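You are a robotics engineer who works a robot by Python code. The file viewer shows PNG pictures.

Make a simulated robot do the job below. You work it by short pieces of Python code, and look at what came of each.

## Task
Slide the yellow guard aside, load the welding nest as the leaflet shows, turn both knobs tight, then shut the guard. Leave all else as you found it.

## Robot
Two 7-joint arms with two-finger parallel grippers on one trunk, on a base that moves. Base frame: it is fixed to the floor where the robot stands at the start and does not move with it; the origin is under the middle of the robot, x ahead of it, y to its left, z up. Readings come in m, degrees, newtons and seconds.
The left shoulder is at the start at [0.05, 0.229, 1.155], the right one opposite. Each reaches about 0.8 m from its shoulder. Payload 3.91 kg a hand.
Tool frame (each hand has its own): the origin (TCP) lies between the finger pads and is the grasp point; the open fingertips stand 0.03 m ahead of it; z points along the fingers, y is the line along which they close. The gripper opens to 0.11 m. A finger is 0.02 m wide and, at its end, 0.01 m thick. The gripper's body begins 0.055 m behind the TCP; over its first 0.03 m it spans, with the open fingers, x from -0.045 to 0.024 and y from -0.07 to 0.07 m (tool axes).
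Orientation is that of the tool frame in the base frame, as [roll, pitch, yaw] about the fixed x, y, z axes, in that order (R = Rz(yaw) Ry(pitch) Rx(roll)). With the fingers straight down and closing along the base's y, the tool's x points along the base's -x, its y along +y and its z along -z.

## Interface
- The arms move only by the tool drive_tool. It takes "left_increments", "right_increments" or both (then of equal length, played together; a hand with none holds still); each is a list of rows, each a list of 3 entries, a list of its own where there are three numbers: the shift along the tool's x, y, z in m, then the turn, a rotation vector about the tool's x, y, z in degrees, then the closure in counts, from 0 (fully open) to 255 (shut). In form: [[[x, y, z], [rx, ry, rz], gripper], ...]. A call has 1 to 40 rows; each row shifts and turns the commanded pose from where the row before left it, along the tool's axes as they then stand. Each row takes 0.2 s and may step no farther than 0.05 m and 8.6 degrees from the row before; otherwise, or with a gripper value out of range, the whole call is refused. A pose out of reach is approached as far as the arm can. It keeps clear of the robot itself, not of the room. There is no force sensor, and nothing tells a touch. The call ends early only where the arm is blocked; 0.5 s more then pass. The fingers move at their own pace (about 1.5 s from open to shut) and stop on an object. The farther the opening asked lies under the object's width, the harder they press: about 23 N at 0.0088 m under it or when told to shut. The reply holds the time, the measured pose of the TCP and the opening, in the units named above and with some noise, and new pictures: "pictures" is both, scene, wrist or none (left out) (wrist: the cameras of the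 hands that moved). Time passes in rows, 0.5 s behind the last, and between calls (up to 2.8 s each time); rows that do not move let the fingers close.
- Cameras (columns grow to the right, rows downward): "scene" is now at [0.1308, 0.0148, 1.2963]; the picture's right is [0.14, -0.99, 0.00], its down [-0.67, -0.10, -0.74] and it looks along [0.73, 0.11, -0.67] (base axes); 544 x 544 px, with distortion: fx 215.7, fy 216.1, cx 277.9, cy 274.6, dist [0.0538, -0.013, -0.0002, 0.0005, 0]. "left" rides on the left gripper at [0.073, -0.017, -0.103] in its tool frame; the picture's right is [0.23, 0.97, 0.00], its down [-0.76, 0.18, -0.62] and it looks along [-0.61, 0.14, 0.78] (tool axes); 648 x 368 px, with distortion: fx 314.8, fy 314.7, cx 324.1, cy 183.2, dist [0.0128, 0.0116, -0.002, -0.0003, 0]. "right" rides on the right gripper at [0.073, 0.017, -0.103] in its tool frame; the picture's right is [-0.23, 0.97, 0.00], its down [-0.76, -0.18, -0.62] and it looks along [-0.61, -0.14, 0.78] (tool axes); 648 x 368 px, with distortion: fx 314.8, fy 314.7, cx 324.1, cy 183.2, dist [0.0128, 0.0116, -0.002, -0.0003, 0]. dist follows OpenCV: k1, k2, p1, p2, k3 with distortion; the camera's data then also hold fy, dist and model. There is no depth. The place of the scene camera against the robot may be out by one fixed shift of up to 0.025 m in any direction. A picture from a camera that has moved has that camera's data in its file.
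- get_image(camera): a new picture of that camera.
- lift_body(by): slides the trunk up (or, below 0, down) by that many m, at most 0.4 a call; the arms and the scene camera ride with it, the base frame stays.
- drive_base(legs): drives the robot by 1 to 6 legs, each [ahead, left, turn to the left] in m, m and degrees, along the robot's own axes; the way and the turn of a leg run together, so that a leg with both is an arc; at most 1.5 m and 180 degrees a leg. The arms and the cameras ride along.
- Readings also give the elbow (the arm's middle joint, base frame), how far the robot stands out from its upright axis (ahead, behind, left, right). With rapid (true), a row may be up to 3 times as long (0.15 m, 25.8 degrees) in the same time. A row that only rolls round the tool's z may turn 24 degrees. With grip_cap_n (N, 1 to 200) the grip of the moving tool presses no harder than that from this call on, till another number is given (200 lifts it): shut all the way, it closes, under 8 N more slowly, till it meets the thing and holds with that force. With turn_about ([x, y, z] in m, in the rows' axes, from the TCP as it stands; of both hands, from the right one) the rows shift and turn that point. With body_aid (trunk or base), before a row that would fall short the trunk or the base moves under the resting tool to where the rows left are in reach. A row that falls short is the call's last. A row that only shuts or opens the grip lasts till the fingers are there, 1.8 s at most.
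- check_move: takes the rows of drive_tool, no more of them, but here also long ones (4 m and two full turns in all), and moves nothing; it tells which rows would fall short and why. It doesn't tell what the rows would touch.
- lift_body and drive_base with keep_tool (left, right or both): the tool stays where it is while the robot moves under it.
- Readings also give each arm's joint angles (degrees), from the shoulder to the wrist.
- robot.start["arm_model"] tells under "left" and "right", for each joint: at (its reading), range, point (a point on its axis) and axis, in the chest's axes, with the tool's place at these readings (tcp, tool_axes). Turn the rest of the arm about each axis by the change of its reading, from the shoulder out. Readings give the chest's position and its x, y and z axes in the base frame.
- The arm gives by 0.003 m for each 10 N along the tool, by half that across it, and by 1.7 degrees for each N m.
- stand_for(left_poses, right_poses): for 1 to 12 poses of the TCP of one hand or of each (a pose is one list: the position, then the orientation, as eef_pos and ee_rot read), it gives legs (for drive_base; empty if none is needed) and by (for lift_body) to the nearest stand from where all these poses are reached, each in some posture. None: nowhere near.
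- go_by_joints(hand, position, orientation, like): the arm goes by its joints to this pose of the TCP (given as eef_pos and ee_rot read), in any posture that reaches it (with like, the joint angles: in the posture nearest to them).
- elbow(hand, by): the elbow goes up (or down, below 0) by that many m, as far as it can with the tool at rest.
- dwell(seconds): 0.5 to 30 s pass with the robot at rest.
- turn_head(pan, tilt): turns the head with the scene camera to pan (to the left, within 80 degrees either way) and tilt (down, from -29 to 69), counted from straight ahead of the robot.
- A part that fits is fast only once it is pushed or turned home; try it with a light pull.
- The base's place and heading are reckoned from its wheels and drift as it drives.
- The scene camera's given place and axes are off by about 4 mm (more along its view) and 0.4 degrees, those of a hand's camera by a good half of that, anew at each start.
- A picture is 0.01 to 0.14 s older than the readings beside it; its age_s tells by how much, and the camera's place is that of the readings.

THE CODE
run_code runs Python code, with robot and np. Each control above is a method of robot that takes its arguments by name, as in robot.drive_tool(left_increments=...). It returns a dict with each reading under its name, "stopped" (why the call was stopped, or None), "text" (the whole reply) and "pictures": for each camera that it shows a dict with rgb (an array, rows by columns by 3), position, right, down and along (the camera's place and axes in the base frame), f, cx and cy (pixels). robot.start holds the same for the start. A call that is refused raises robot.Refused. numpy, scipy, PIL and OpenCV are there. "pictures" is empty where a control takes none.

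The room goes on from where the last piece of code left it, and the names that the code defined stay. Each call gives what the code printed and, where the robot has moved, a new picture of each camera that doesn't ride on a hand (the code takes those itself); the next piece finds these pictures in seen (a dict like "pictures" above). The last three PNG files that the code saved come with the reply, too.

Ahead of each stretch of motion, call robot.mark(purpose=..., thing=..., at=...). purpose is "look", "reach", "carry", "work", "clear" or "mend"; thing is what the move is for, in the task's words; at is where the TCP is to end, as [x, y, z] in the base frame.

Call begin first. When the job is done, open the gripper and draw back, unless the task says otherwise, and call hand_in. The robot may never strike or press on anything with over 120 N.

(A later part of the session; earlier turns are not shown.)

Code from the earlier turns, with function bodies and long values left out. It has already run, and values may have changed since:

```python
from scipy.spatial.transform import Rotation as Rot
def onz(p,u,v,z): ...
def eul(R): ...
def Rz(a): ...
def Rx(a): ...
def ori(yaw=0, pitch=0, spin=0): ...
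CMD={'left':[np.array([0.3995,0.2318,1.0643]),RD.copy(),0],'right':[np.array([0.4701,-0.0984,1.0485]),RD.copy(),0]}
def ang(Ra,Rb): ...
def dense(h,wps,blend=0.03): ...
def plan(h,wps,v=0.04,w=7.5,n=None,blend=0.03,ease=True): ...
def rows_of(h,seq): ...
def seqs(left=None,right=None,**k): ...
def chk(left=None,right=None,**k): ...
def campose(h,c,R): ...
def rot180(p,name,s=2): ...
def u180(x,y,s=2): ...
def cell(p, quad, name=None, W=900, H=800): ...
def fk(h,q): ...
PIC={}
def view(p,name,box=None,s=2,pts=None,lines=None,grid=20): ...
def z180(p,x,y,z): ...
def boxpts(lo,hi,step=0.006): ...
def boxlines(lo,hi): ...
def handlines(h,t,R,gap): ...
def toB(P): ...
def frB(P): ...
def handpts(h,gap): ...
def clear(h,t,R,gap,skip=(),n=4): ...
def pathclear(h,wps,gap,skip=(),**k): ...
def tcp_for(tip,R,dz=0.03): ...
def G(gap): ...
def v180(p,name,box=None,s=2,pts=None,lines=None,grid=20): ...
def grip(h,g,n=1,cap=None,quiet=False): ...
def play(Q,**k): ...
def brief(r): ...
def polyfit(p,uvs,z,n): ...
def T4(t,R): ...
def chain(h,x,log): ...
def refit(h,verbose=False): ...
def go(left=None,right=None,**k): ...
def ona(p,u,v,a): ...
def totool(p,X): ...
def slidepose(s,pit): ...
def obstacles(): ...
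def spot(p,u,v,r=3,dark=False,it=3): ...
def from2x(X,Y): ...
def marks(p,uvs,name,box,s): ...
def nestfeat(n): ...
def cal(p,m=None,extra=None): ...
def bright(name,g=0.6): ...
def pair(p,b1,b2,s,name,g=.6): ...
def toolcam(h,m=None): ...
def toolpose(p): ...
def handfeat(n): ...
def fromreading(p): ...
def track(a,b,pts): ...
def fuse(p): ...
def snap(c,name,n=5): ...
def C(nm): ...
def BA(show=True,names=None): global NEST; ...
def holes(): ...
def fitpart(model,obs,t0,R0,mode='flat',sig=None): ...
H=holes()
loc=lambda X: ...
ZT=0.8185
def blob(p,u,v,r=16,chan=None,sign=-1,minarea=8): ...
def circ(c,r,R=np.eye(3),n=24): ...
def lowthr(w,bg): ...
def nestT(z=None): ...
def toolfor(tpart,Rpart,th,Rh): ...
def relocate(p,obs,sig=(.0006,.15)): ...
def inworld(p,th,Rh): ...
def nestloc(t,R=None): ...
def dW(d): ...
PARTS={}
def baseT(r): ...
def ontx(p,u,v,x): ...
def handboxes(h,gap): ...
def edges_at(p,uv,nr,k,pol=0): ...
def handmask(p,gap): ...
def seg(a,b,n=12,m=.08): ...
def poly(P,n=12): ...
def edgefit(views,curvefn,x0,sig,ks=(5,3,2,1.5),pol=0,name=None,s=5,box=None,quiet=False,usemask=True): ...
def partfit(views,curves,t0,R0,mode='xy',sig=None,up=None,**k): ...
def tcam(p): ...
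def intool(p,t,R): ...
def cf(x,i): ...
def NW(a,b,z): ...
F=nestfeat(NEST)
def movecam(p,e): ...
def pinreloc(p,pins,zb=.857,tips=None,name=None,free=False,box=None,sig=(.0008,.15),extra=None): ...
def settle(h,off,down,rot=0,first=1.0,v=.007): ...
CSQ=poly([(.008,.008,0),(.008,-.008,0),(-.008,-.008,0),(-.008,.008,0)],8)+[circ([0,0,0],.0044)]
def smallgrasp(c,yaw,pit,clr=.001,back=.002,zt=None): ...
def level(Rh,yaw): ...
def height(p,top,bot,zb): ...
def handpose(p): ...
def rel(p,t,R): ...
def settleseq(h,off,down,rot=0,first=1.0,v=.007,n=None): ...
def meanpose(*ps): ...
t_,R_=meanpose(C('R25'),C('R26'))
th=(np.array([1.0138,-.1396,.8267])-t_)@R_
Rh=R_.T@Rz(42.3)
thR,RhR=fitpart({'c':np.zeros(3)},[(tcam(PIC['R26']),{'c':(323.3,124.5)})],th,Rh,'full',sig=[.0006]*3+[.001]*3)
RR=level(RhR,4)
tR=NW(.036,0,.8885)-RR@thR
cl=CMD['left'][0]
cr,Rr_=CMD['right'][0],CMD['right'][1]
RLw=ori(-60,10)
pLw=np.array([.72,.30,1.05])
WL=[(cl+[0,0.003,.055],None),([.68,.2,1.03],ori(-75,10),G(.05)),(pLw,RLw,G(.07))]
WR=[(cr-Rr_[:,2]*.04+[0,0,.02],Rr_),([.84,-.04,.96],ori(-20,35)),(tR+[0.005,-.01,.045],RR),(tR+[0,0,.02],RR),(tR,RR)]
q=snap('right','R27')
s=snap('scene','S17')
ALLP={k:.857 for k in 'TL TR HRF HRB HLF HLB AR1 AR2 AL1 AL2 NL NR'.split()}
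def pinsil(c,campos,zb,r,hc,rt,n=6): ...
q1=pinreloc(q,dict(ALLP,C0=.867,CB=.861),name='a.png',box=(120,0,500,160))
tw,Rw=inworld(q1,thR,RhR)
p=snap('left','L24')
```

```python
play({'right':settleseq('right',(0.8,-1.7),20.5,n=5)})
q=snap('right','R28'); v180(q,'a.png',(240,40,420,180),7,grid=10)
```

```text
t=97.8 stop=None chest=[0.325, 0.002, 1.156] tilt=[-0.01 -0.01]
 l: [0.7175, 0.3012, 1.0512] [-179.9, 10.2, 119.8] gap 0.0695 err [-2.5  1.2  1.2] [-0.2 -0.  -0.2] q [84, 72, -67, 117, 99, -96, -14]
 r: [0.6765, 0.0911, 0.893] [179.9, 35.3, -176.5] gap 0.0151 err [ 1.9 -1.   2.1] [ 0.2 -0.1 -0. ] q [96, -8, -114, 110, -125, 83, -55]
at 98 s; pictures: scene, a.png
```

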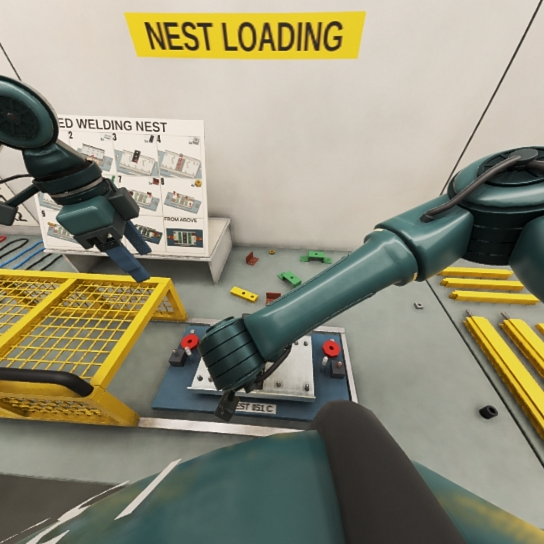

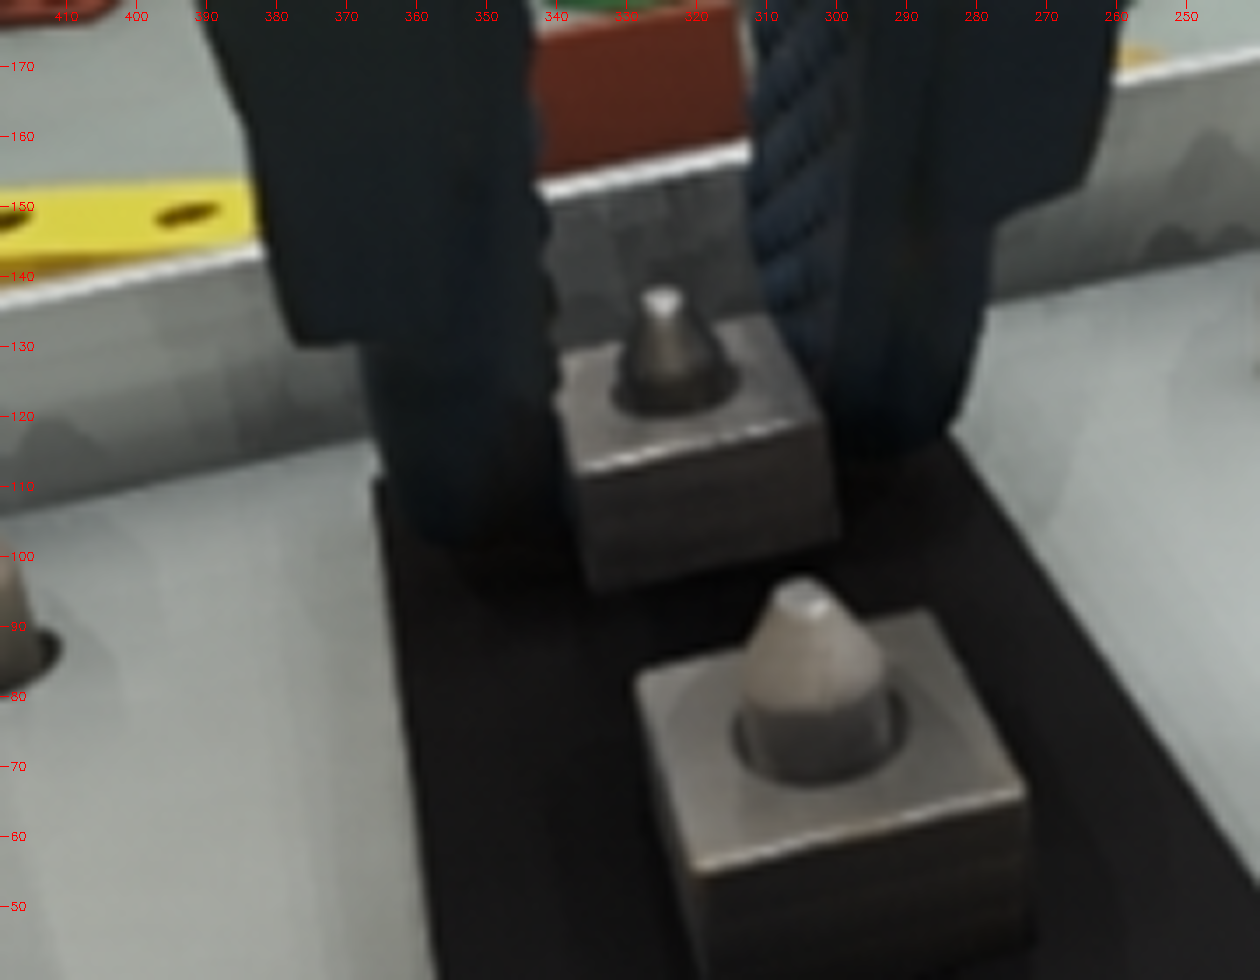

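```python
robot.mark(purpose='clear',thing='square nut',at=(CMD['right'][0]+[0,0,.06]).tolist())
play({'right':[(CMD['right'][0]+[0,0,-.001],CMD['right'][1],G(.025))]*2},quiet=True)
q=snap('right','R29'); v180(q,'a.png',(240,40,420,180),5,grid=10)
PARTS['sqB']=onz(C('R18'),75,64.5,.8267)
tB,RBq=smallgrasp(PARTS['sqB'],8.2,8); preB=tB-RBq[:,2]*.035
cr=CMD['right'][0]
WR=[(cr+[-.005,0,.06],None),([.76,-.10,.98],ori(4,22),G(.03)),(preB+[-.01,.02,.04],RBq),(preB,RBq)]
chk(right=WR+[(tB,RBq)])
```

```text
16 rows: every row is in reach
at 99 s; pictures: scene, a.png
```

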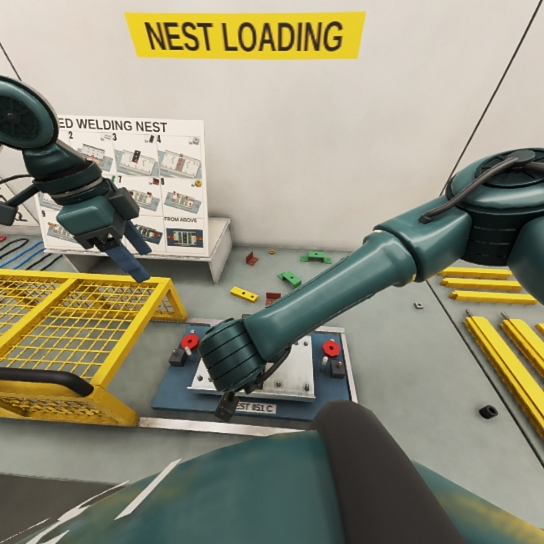

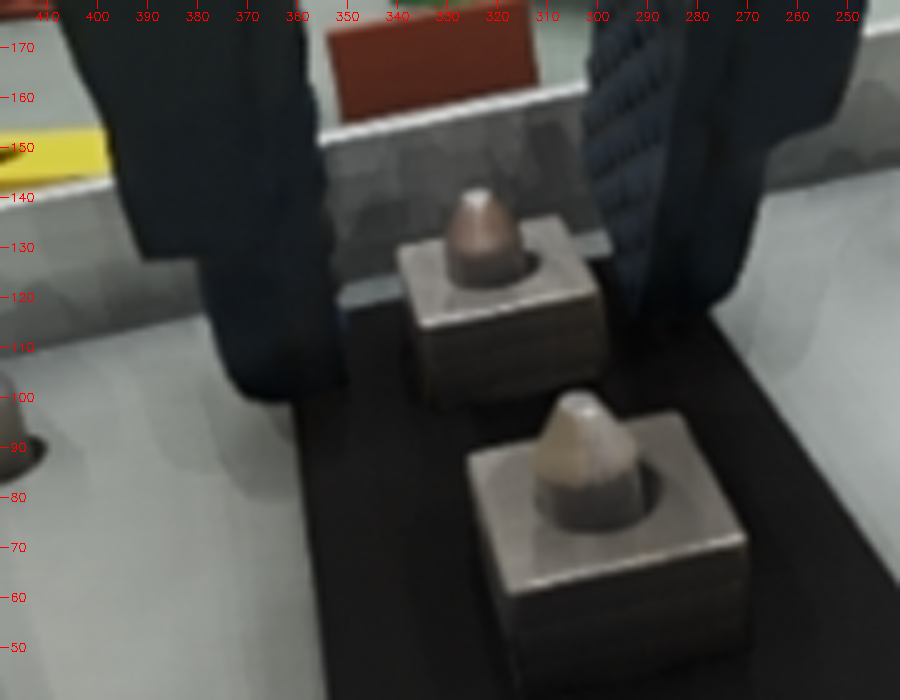

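```python
robot.mark(purpose='reach',thing='square nut',at=tB.tolist())
go(right=WR)
q=snap('right','R30')
t,R=partfit([q],CSQ,PARTS['sqB'],Rz(8.2),'xy',name='a.png',ks=(7,4,2,1.5))
s=snap('scene','S18'); view(s,'b.png',(160,320,350,420),7)
```

```text
t=102.2 stop=None chest=[0.3258, 0.0021, 1.1557] tilt=[-0.01  0.  ]
 l: [0.7175, 0.3013, 1.0511] [-179.9, 10.2, 119.8] gap 0.0695 err [-2.5  1.3  1.1] [-0.2 -0.  -0.2] q [85, 73, -69, 117, 99, -96, -14]
 r: [0.8714, -0.299, 0.8837] [179.8, 7.9, -171.9] gap 0.0293 err [ 0.8 -2.  -1.6] [ 0.2  0.1 -0.1] q [95, 48, -113, 84, -88, 64, -153]
edgefit n=57 med 0.19 px, within .6: 100%
part [ 0.8776 -0.2962  0.8267] [0.0, 0.0, 8.23]
at 102 s; pictures: scene, a.png, b.png
```

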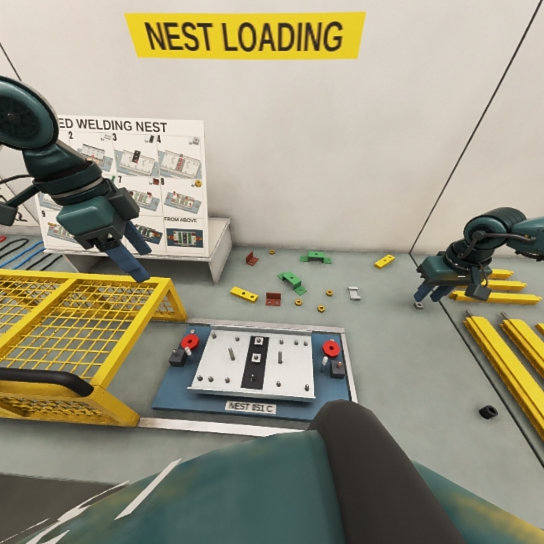

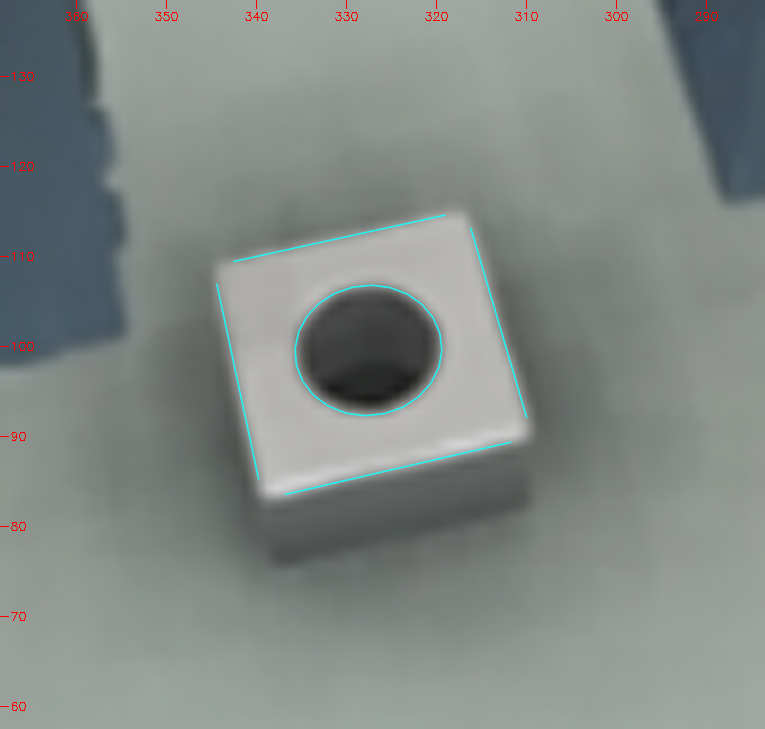

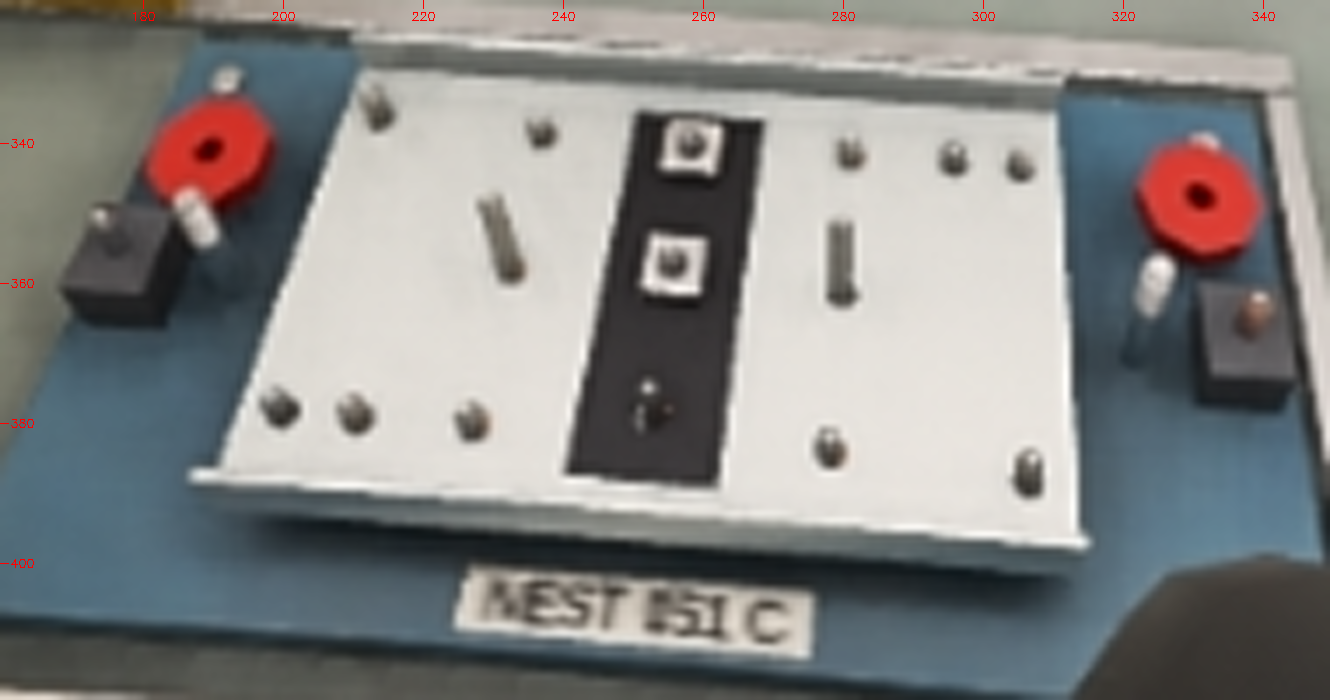

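```python
tB,RBq=rel(q,*smallgrasp(t,eul(R)[2],8,clr=.0015)); tw,Rw=t,R
go(right=[(tB+[0,0,.012],RBq),(tB,RBq)],v=.016,quiet=True)
grip('right',255)
q=snap('right','R31')
t,R=partfit([q],CSQ,tw,Rw,'xy',name='a.png',usemask=False)
thR,RhR=intool(q,t,R); print(thR)
RR=level(RhR,4); tR=NW(-.036,0,.8885)-RR@thR; print(tR,eul(RR))
cr=CMD['right'][0]
WR=[(cr+[-.005,0,.06],None),([.74,-.10,.97],RR),(tR+[0.003,-.012,.048],RR),(tR+[0,0,.02],RR),(tR,RR)]
chk(right=WR+[(tR-[0,0,.02],RR)],v=.035)
```

```text
t=103.9 stop=None chest=[0.3259, 0.0021, 1.1557] tilt=[0. 0.]
 l: [0.7176, 0.3012, 1.051] [-179.9, 10.2, 119.8] gap 0.0695 err [-2.4  1.2  1. ] [-0.2 -0.  -0.2] q [85, 73, -69, 117, 99, -96, -14]
 r: [0.8775, -0.296, 0.8515] [-179.9, 8.3, -172.0] gap 0.0156 err [ 2.4 -1.3 -0.7] [ 0.1 -0.2 -0.4] q [91, 46, -113, 80, -90, 60, -153]
edgefit n=57 med 0.20 px, within .6: 93%
part [ 0.8769 -0.2964  0.8267] [0.0, 0.0, 7.53]
[ 0.00394167 -0.00032682  0.02411626]
[0.61488585 0.08663384 0.91293165] [-179.85, 8.29, -175.68]
18 rows: every row is in reach
at 104 s; pictures: scene, a.png
```

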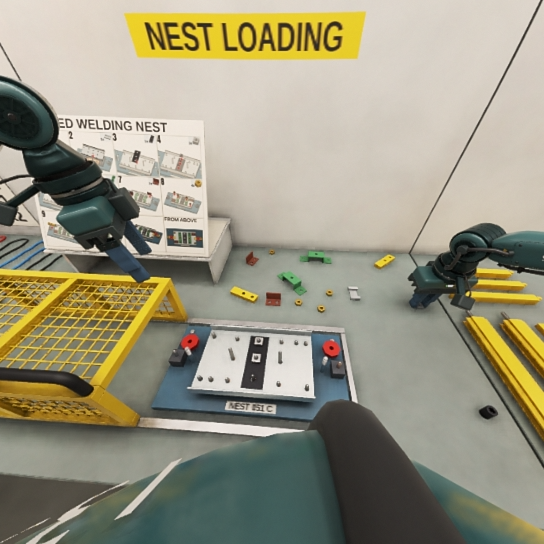

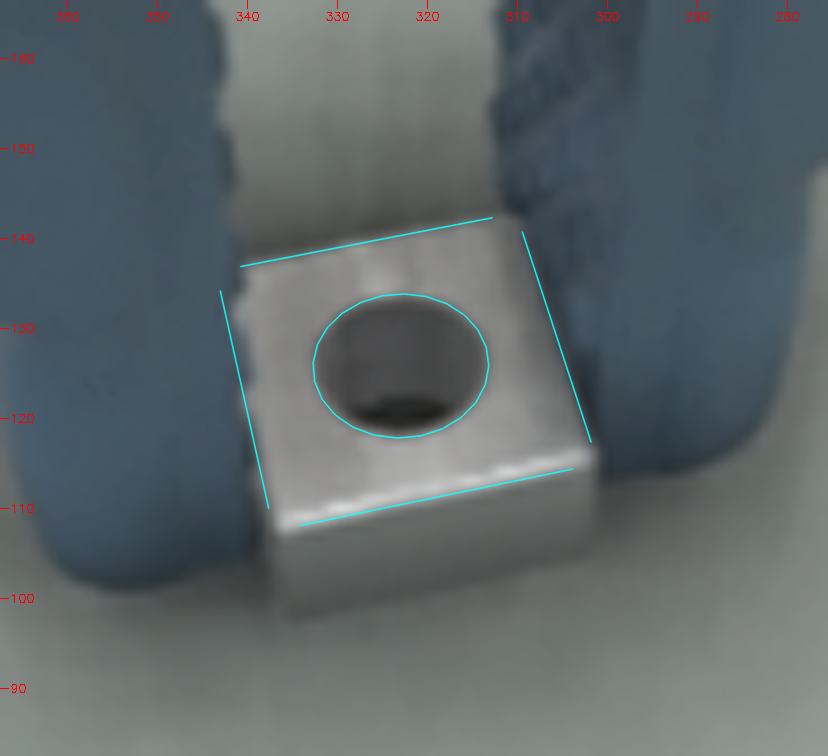

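```python
BIAS={'right':np.array([.0018,-.0021,0]),'left':np.array([-.0014,.0015,0])}
tR=tR-BIAS['right']
WR=[(cr+[-.005,0,.06],None),([.74,-.10,.97],RR),(tR+[0.003,-.012,.048],RR),(tR+[0,0,.02],RR),(tR,RR)]
robot.mark(purpose='carry',thing='square nut',at=(tR-[0,0,.02]).tolist())
go(right=WR,v=.035)
q=snap('right','R32')
q1=pinreloc(q,dict(ALLP,C0=.868,CB=.868),name='a.png',box=(100,0,540,240))
print(nestloc(*inworld(q1,thR,RhR)))
```

```text
t=108.0 stop=None chest=[0.3267, 0.0015, 1.1541] tilt=[0. 0.]
 l: [0.7177, 0.3012, 1.0511] [-179.9, 10.2, 119.8] gap 0.0695 err [-2.3  1.2  1.1] [-0.2 -0.  -0.2] q [86, 72, -68, 117, 100, -96, -14]
 r: [0.6153, 0.0875, 0.9137] [-180.0, 8.2, -175.8] gap 0.0154 err [ 2.2 -1.2  0.8] [ 0.1  0.1 -0.1] q [101, -5, -107, 110, -94, 72, -68]
edgefit n=303 med 0.13 px, within .6: 92%
cam shift [-0.95 -0.48 -1.17] [-0.04 -0.09 -0.05]
(array([-36.42,   0.54,  35.25]), array([ 0.04,  0.1 , -0.16]))
at 108 s; pictures: scene, a.png
```

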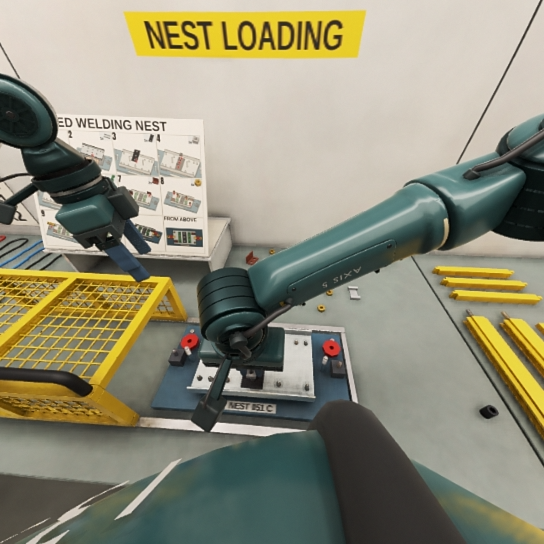

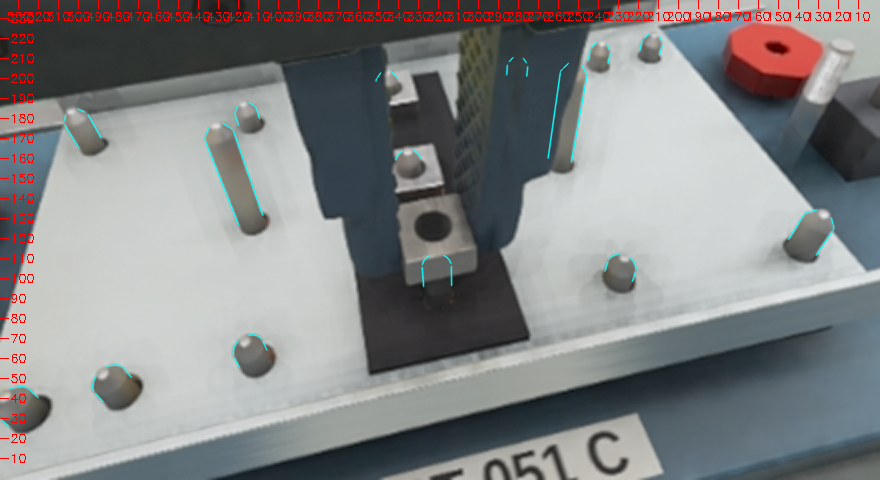

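```python
play({'right':settleseq('right',(-.4,.5),20.5,n=5)})
q=snap('right','R33'); v180(q,'a.png',(260,60,400,180),6,grid=10)
print(height(C('R12'),(51,123.5),(98,92),ZT)); v180(C('R12'),'b.png',(30,70,130,150),10,grid=10); bright('b.png',.5)
```

```text
t=109.3 stop=None chest=[0.3266, 0.0014, 1.1542] tilt=[-0.01 -0.01]
 l: [0.7175, 0.3011, 1.0512] [-179.9, 10.2, 119.8] gap 0.0695 err [-2.5  1.1  1.2] [-0.2 -0.  -0.2] q [86, 72, -68, 117, 100, -96, -14]
 r: [0.6147, 0.0864, 0.8932] [-180.0, 8.3, -175.8] gap 0.0154 err [ 1.2 -1.9  0.8] [ 0.2  0.  -0.1] q [99, -6, -110, 110, -97, 71, -68]
(array([-0.0003, -0.0001,  0.0308]), array([ 0.6322, -0.3245,  0.8185]))
at 109 s; pictures: scene, a.png, b.png
```

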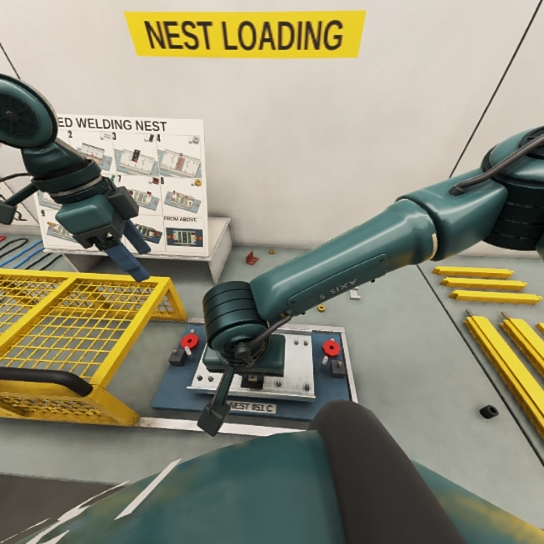

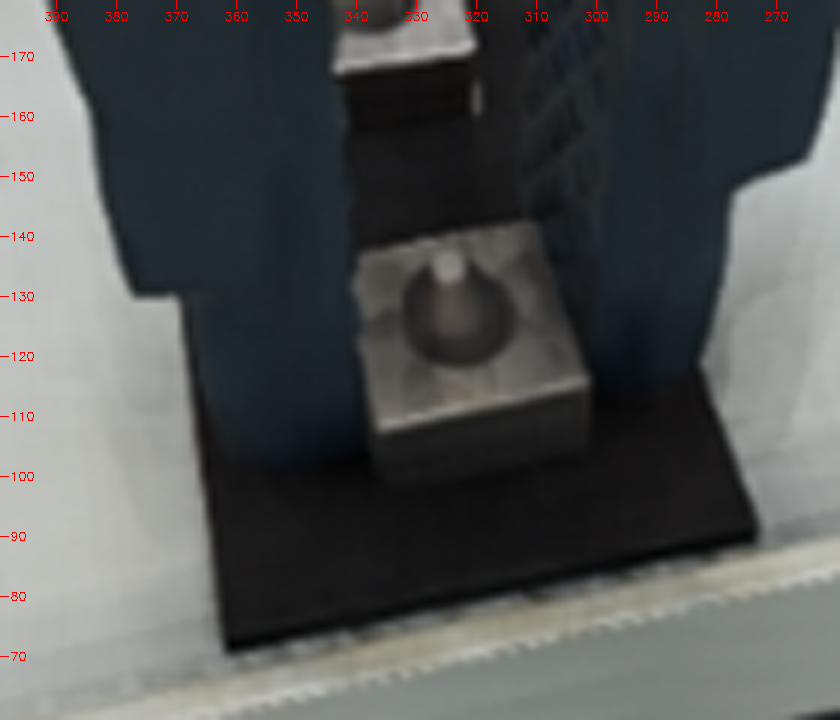

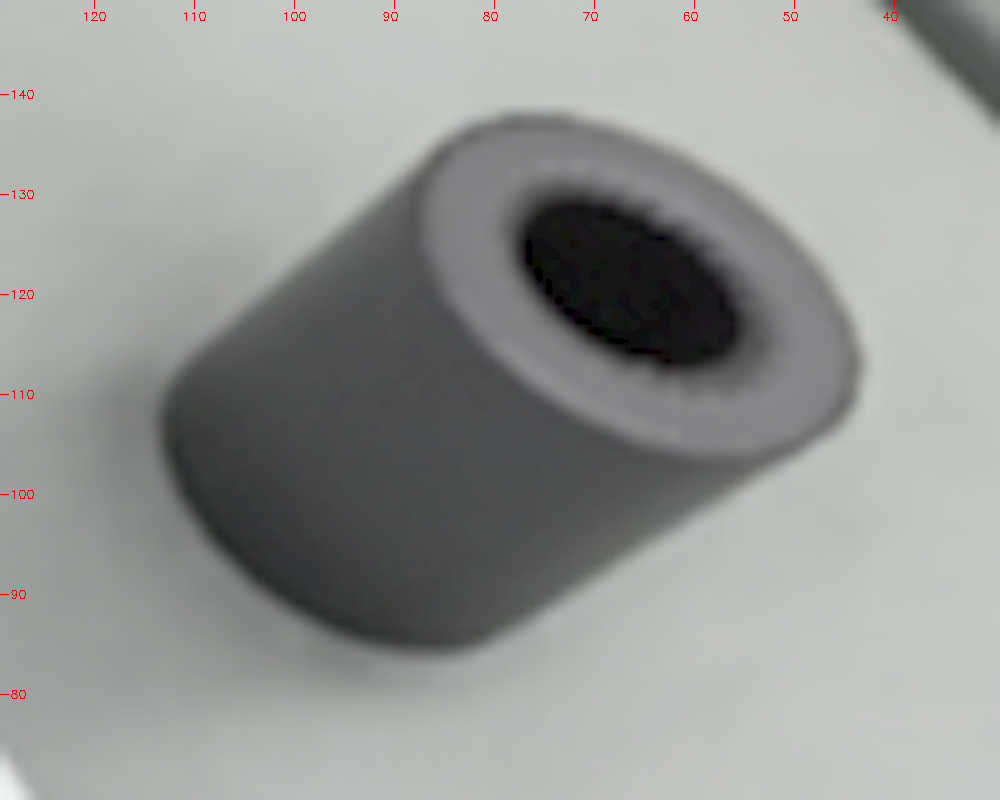

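```python
robot.mark(purpose='clear',thing='square nut',at=(CMD['right'][0]+[0,0,.06]).tolist())
play({'right':[(CMD['right'][0]+[0,0,-.001],CMD['right'][1],G(.025))]*2},quiet=True)
def tube(c,campos,r,h,ri,up=np.array([0,0,1.])):
    """c: centre of the top"""
    d=campos-c; d=d-up*(d@up); D=np.linalg.norm(d); e=d/D; s=np.cross(up,e); k=np.arccos(r/D)
    ring=lambda cc,rr,A:np.array([cc+rr*(e*np.cos(a)+s*np.sin(a)) for a in A])
    out=[ring(c,r,np.linspace(0,2*np.pi,25)),ring(c,ri,np.linspace(0,2*np.pi,17)),ring(c-up*h,r,np.linspace(-k,k,11))]
    for sg in(1,-1): u=r*(e*np.cos(k)+sg*s*np.sin(k)); out.append(seg(c+u,c+u-up*h,6))
    return out
vs=[C('R12'),C('R10')]
x=edgefit(vs,lambda x,i:tube(np.array([x[0],x[1],ZT+x[3]]),np.array(vs[i]['position']),x[2],x[3],x[4]),[.6345,-.3265,.008,.022,.0043],[.003,.003,.001,.003,.001],ks=(8,5,3,2),name='a.png'); print(x.round(4))
SPR,SPH,SPI=x[2:]; PARTS['spB']=np.array([x[0],x[1],ZT+SPH]); PARTS['spA']=onz(C('R3'),311,114.5,ZT+SPH); print(PARTS['spA'])
Rsp=ori(-80,0); tsp=tcp_for(np.r_[PARTS['spA'][:2],ZT+.006],Rsp); cr=CMD['right'][0]
WR=[(cr+[0,0,.055],None),([.56,-.03,.955],ori(-60,2),G(.036)),(tsp+[0,0,.06],Rsp),(tsp+[0,0,.04],Rsp)]
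chk(right=WR+[(tsp,Rsp)])
```

```text
edgefit n=130 med 0.35 px, within .6: 75%
[ 0.6358 -0.3287  0.0078  0.0205  0.004 ]
[ 0.52118983 -0.07032542  0.83900438]
16 rows: right hand would fall short: row 14 (row 14: joint 4 at its end (1 is at the shoulder); short by 0.01 m and 2.0 degrees; another posture of the arm reaches the last pose; with body_aid the robot looks for a place from which the rows are in reach)
at 110 s; pictures: scene, a.png
```

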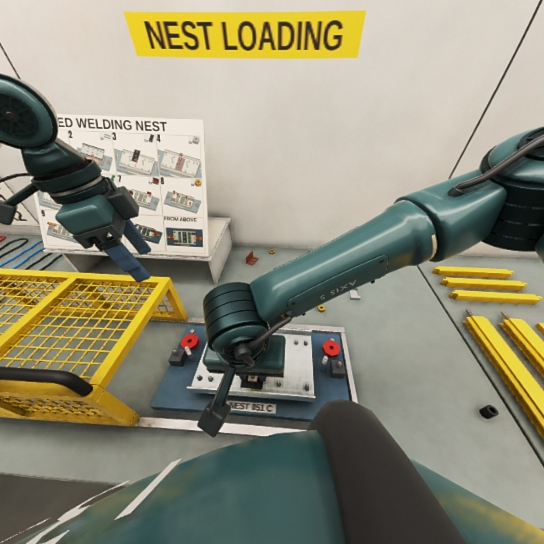

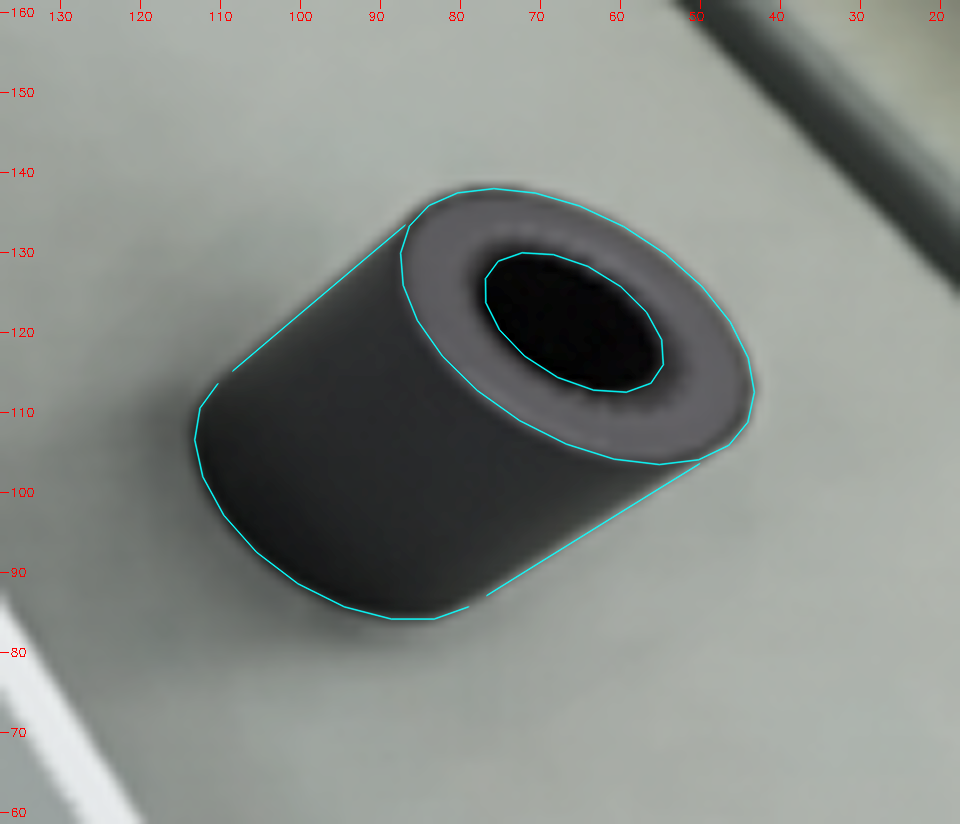

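```python
Rsp=ori(-85,8); tsp=tcp_for(np.r_[PARTS['spA'][:2],ZT+.007],Rsp)
WR=[(cr+[0,0,.055],None),([.56,-.02,.95],ori(-65,8),G(.036)),(tsp+[0,0.006,.06],Rsp),(tsp-Rsp[:,2]*.04,Rsp)]
chk(right=WR+[(tsp,Rsp)]); print(pathclear('right',WR+[(tsp,Rsp)],None,skip=('table',)))
```

```text
16 rows: every row is in reach
[(-1.9, 30, 'tip1', 'rail_f'), (12.1, 0, 'tip1', 'nest'), (12.2, 0, 'tip-1', 'nest'), (16.2, 30, 'fin1', 'nest'), (20.2, 30, 'tip1', 'rail_r')]
at 110 s; pictures: scene
```

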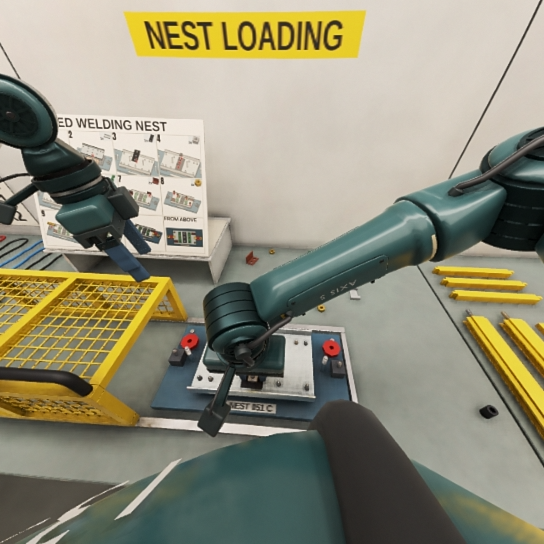

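```python
tsp=tcp_for(np.r_[PARTS['spA'][:2],ZT+.0105],Rsp)
WR=[(cr+[0,0,.055],None),([.56,-.02,.95],ori(-65,8),G(.028)),(tsp+[0,0.006,.055],Rsp),(tsp-Rsp[:,2]*.035,Rsp)]
robot.mark(purpose='reach',thing='spacer',at=tsp.tolist())
go(right=WR)
q=snap('right','R34')
def spfit(q,c0,name='a.png',usemask=True,ks=(8,5,3,2)):
    x=edgefit([q],lambda x,i:tube(np.array([x[0],x[1],c0[2]]),np.array(q['position']),SPR,SPH,SPI),c0[:2],[.004,.004],ks=ks,name=name,usemask=usemask); print(x.round(4)); return np.r_[x,c0[2]]
c_=spfit(q,PARTS['spA'])
s=snap('scene','S19'); view(s,'b.png',(160,320,350,420),7)
```

```text
t=113.5 stop=None chest=[0.3267, 0.0015, 1.154] tilt=[-0.01  0.  ]
 l: [0.7176, 0.3013, 1.0511] [-179.9, 10.2, 119.8] gap 0.0695 err [-2.4  1.3  1.1] [-0.2 -0.  -0.2] q [86, 72, -68, 117, 100, -96, -14]
 r: [0.5225, -0.0624, 0.8932] [-179.8, 7.7, 94.8] gap 0.0274 err [ 2.1 -1.1 -0.2] [ 0.3  0.2 -0.2] q [102, 9, -116, 139, -96, 71, 34]
edgefit n=65 med 0.13 px, within .6: 97%
[ 0.5226 -0.0732]
at 113 s; pictures: scene, a.png, b.png
```

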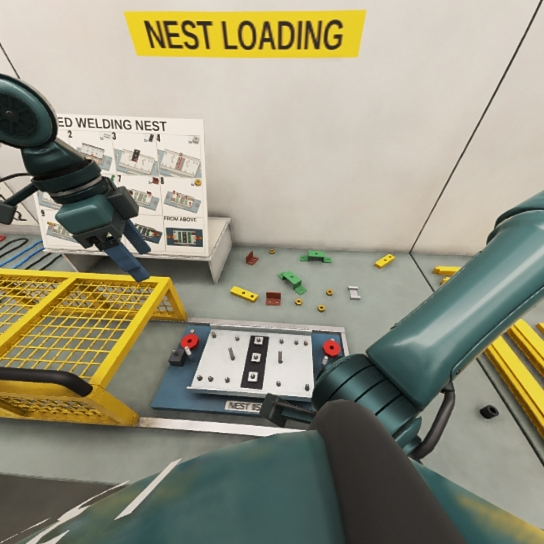

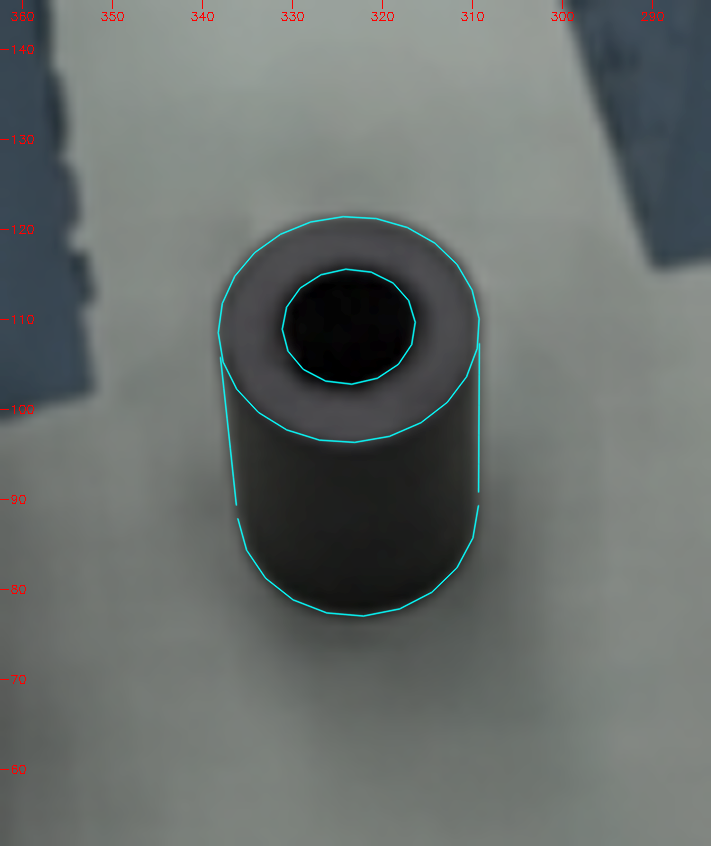

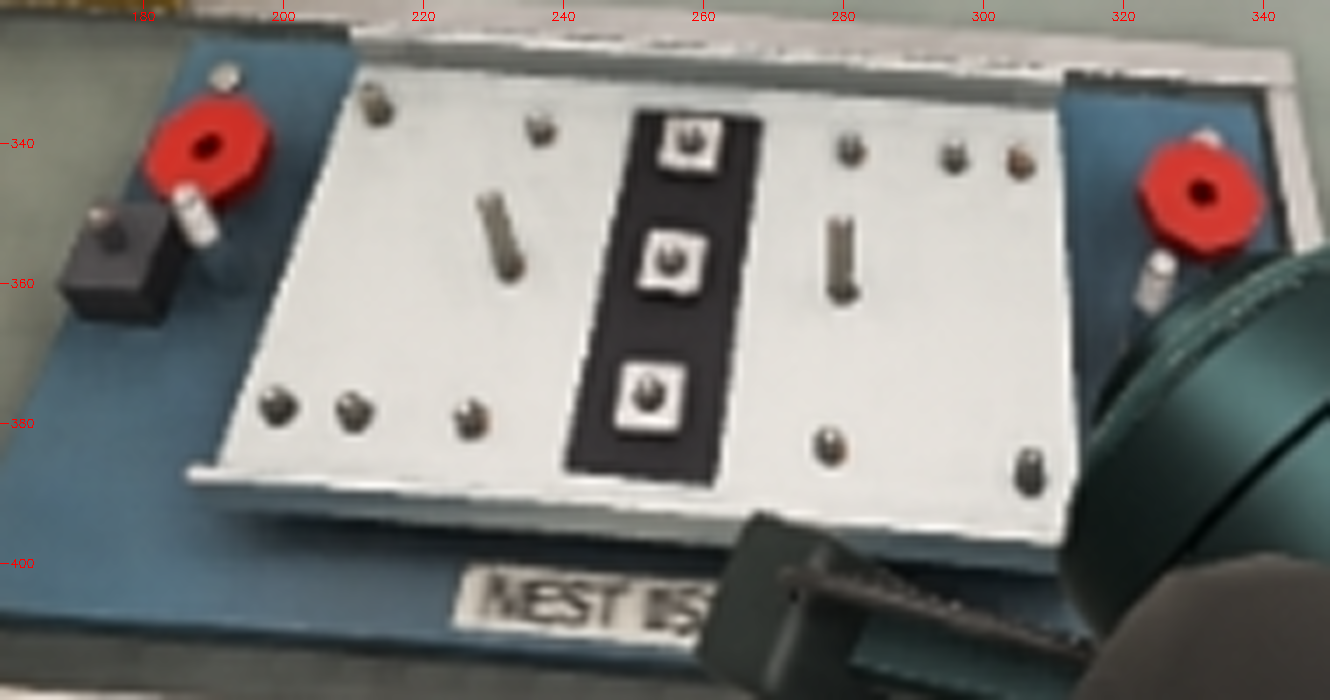

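```python
tsp,R_=rel(q,tcp_for(np.r_[c_[:2],ZT+.0105],Rsp),Rsp)
go(right=[(tsp+[0,0.001,.018],R_),(tsp,R_)],v=.016,quiet=True)
grip('right',255)
q=snap('right','R35'); c2=spfit(q,c_)
thR,RhR=intool(q,c2,np.eye(3)); print(thR)
def upright(Rh,yaw):
    R=Rh.T; hy=np.degrees(np.arctan2(-R[0,1],R[1,1])); return Rz(yaw-hy)@R
RR=upright(RhR,-50); tR=NW(0,.047,.8975+SPH+.005)-RR@thR-BIAS['right']; print(tR,eul(RR))
cr=CMD['right'][0]
WR=[(cr+[0.005,0.02,.065],None),([.58,.03,.97],RR),(tR+[-0.005,-.008,.022],RR),(tR,RR)]
chk(right=WR+[(tR-[0,0,.045],RR)],v=.035)
```

```text
t=115.2 stop=None chest=[0.3275, 0.0, 1.156] tilt=[0. 0.]
 l: [0.7176, 0.3013, 1.051] [-179.9, 10.2, 119.8] gap 0.0695 err [-2.4  1.3  1. ] [-0.2 -0.  -0.2] q [85, 73, -69, 117, 100, -96, -14]
 r: [0.5199, -0.0663, 0.8595] [180.0, 8.2, 95.4] gap 0.0147 err [0.6 0.8 0.4] [0.1 0.1 0.2] q [98, 7, -123, 138, -103, 69, 36]
edgefit n=37 med 0.14 px, within .6: 100%
[ 0.5209 -0.0724]
[-0.00205445 -0.0002101   0.02105185]
[0.64237984 0.14161411 0.94354461] [179.98, 8.24, 130.0]
13 rows: every row is in reach
at 115 s; pictures: scene, a.png
```

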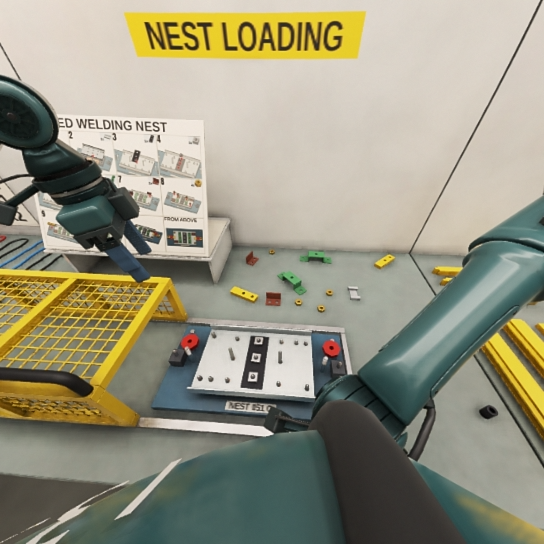

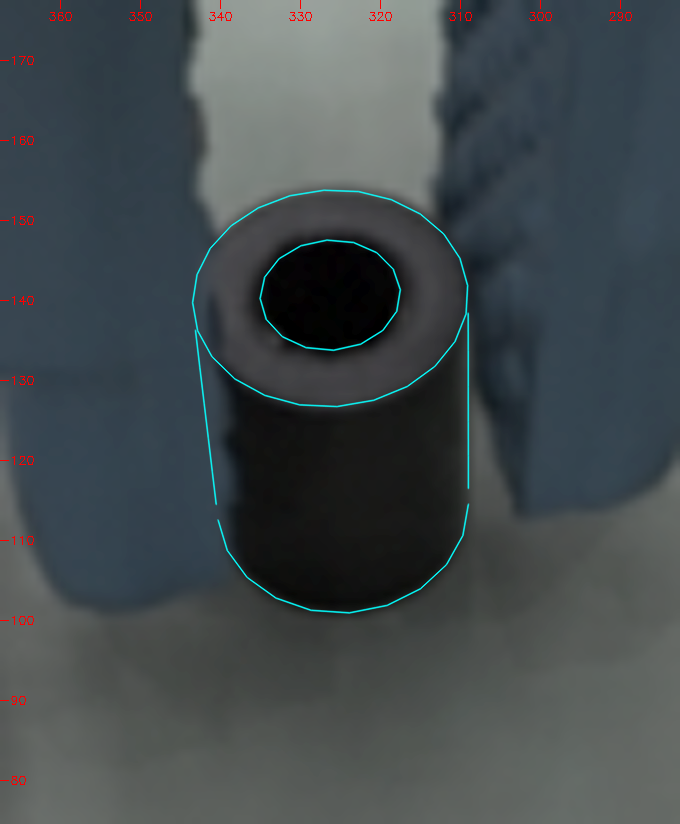

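```python
robot.mark(purpose='carry',thing='spacer',at=(tR-[0,0,.045]).tolist())
go(right=WR,v=.035)
q=snap('right','R36')
ALLP.update(C0=.868,CB=.868,CF=.868)
q1=pinreloc(q,{k:v for k,v in ALLP.items()},name='a.png',box=(60,0,560,240))
print(nestloc(*inworld(q1,thR,RhR)))
```

```text
t=118.0 stop=None chest=[0.3265, 0.0004, 1.1534] tilt=[0.01 0.  ]
 l: [0.7177, 0.3011, 1.051] [-179.9, 10.2, 119.8] gap 0.0695 err [-2.3  1.1  1. ] [-0.2 -0.  -0.2] q [86, 72, -68, 117, 100, -96, -14]
 r: [0.6448, 0.1398, 0.9429] [179.9, 8.1, 129.7] gap 0.0147 err [ 2.4 -1.8 -0.6] [ 0.2  0.  -0.3] q [102, -15, -104, 89, -82, 81, -27]
edgefit n=182 med 0.12 px, within .6: 91%
cam shift [-1.06  0.38  1.07] [-0.06 -0.07 -0.05]
(array([-0.32, 47.32, 70.51]), array([ 0.13, -0.04, 30.5 ]))
at 118 s; pictures: scene, a.png
```

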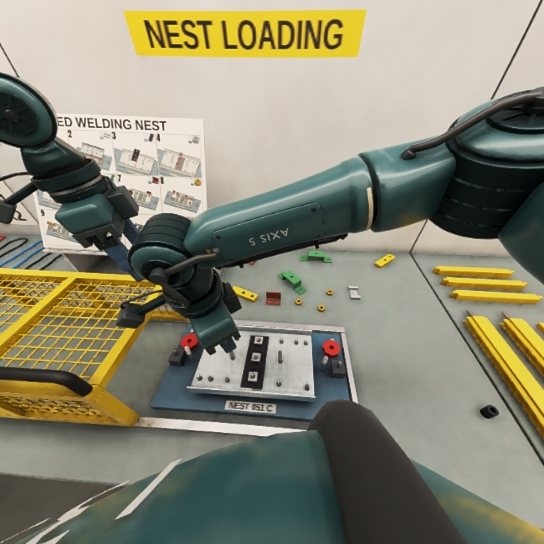

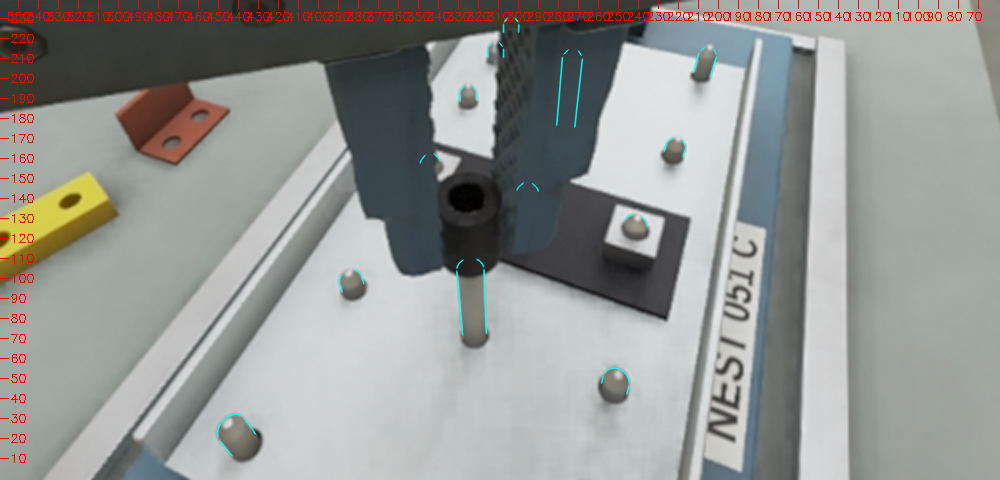

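```python
play({'right':settleseq('right',(-.3,.3),44.5,n=7,first=2)})
q=snap('right','R37'); v180(q,'a.png',(240,60,420,200),5,grid=10)
```

```text
t=119.9 stop=None chest=[0.3264, 0.0004, 1.1534] tilt=[0. 0.]
 l: [0.7176, 0.3012, 1.0511] [-179.9, 10.2, 119.8] gap 0.0695 err [-2.4  1.2  1.1] [-0.2 -0.  -0.2] q [86, 72, -68, 117, 100, -96, -14]
 r: [0.6437, 0.1399, 0.9005] [179.8, 8.1, 129.6] gap 0.0147 err [ 1.  -1.4  1.5] [ 0.2 -0.1 -0.4] q [98, -16, -108, 88, -85, 77, -26]
at 120 s; pictures: scene, a.png
```

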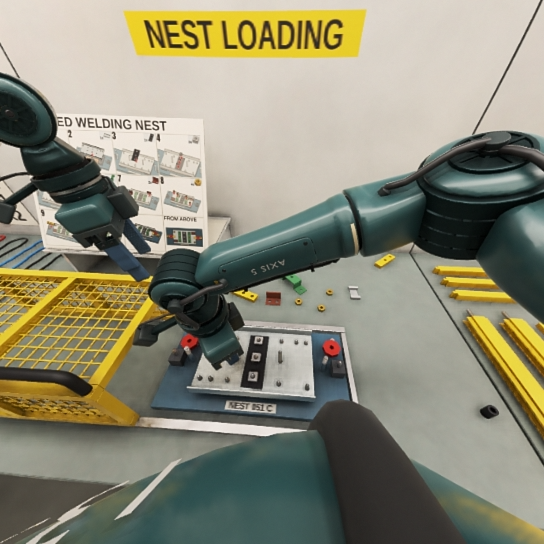

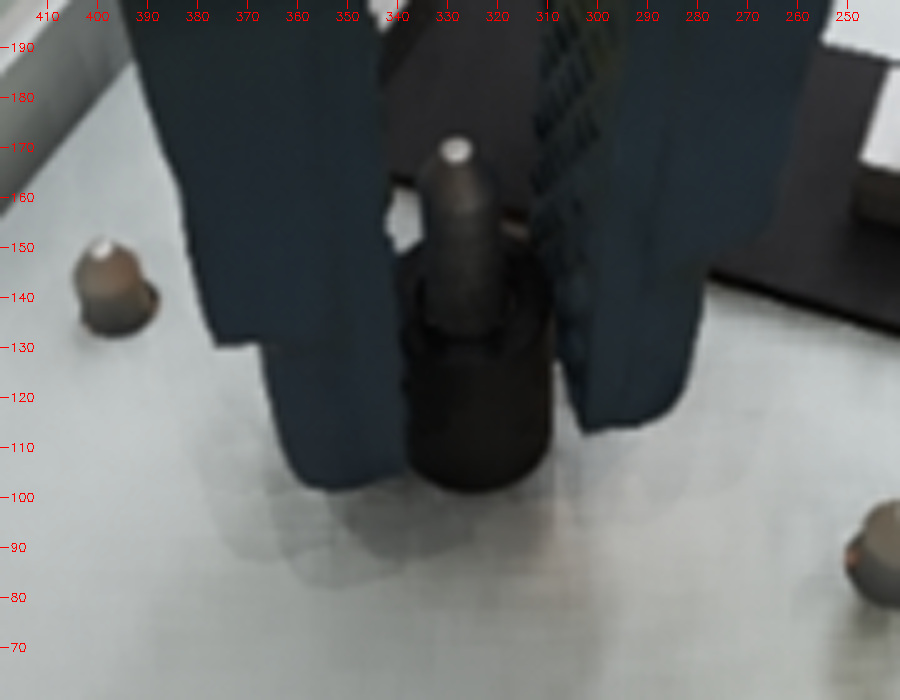

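```python
robot.mark(purpose='clear',thing='spacer',at=(CMD['right'][0]+[0,0,.06]).tolist())
play({'right':[(CMD['right'][0]+[0,0,-.001],CMD['right'][1],G(.026))]*2},quiet=True)
def hat(Lt,Wd,Hh,Lf,rh,feet=True):
    # origin: centre of the top face
    c=poly([(Lt,Wd,0),(Lt,-Wd,0),(-Lt,-Wd,0),(-Lt,Wd,0)],10)+[circ([0,0,0],rh)]
    for s in(1,-1):
        c+=[circ([s*.042,0,-Hh],rh,n=16),seg((s*Lf,Wd,-Hh),(s*Lf,-Wd,-Hh),8),seg((s*Lf,Wd,-Hh),(s*(Lt+.002),Wd,-Hh),6),seg((s*Lf,-Wd,-Hh),(s*(Lt+.002),-Wd,-Hh),6)]
    return c
vs=[C('L8'),C('L13'),C('L14'),C('L24')]
def cf(x,i):
    R=Rz(np.degrees(x[3])); return [c@R.T+x[:3]+(x[9+3*i:12+3*i]) for c in hat(*x[4:9])]
x0=np.r_[.9135,.0435,.8445,np.radians(47),.027,.013,.0235,.052,.0043,np.zeros(12)]
x=edgefit(vs,cf,x0,[.003]*3+[.05]+[.002]*4+[.0005]+[.0007]*12,ks=(8,5,3,2,1.5),name='a.png'); print(x.round(4),np.degrees(x[3]))
HAT=x[4:9].copy(); PARTS['hatB']=x[:3].copy(); hatByaw=np.degrees(x[3])
v180(vs[1],'b.png',(370,0,648,160),4,lines=cf(x,1))
```

```text
edgefit n=519 med 0.09 px, within .6: 97%
[ 9.149e-01  4.220e-02  8.425e-01  8.131e-01  2.590e-02  1.400e-02
  2.130e-02  5.170e-02  4.300e-03  2.000e-04 -1.000e-04 -8.000e-04
 -1.000e-03 -3.000e-04 -2.000e-04 -1.000e-04  1.000e-04  2.000e-04
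  5.000e-04  1.800e-03  3.000e-04] 46.585566052910586
at 120 s; pictures: scene, a.png, b.png
```

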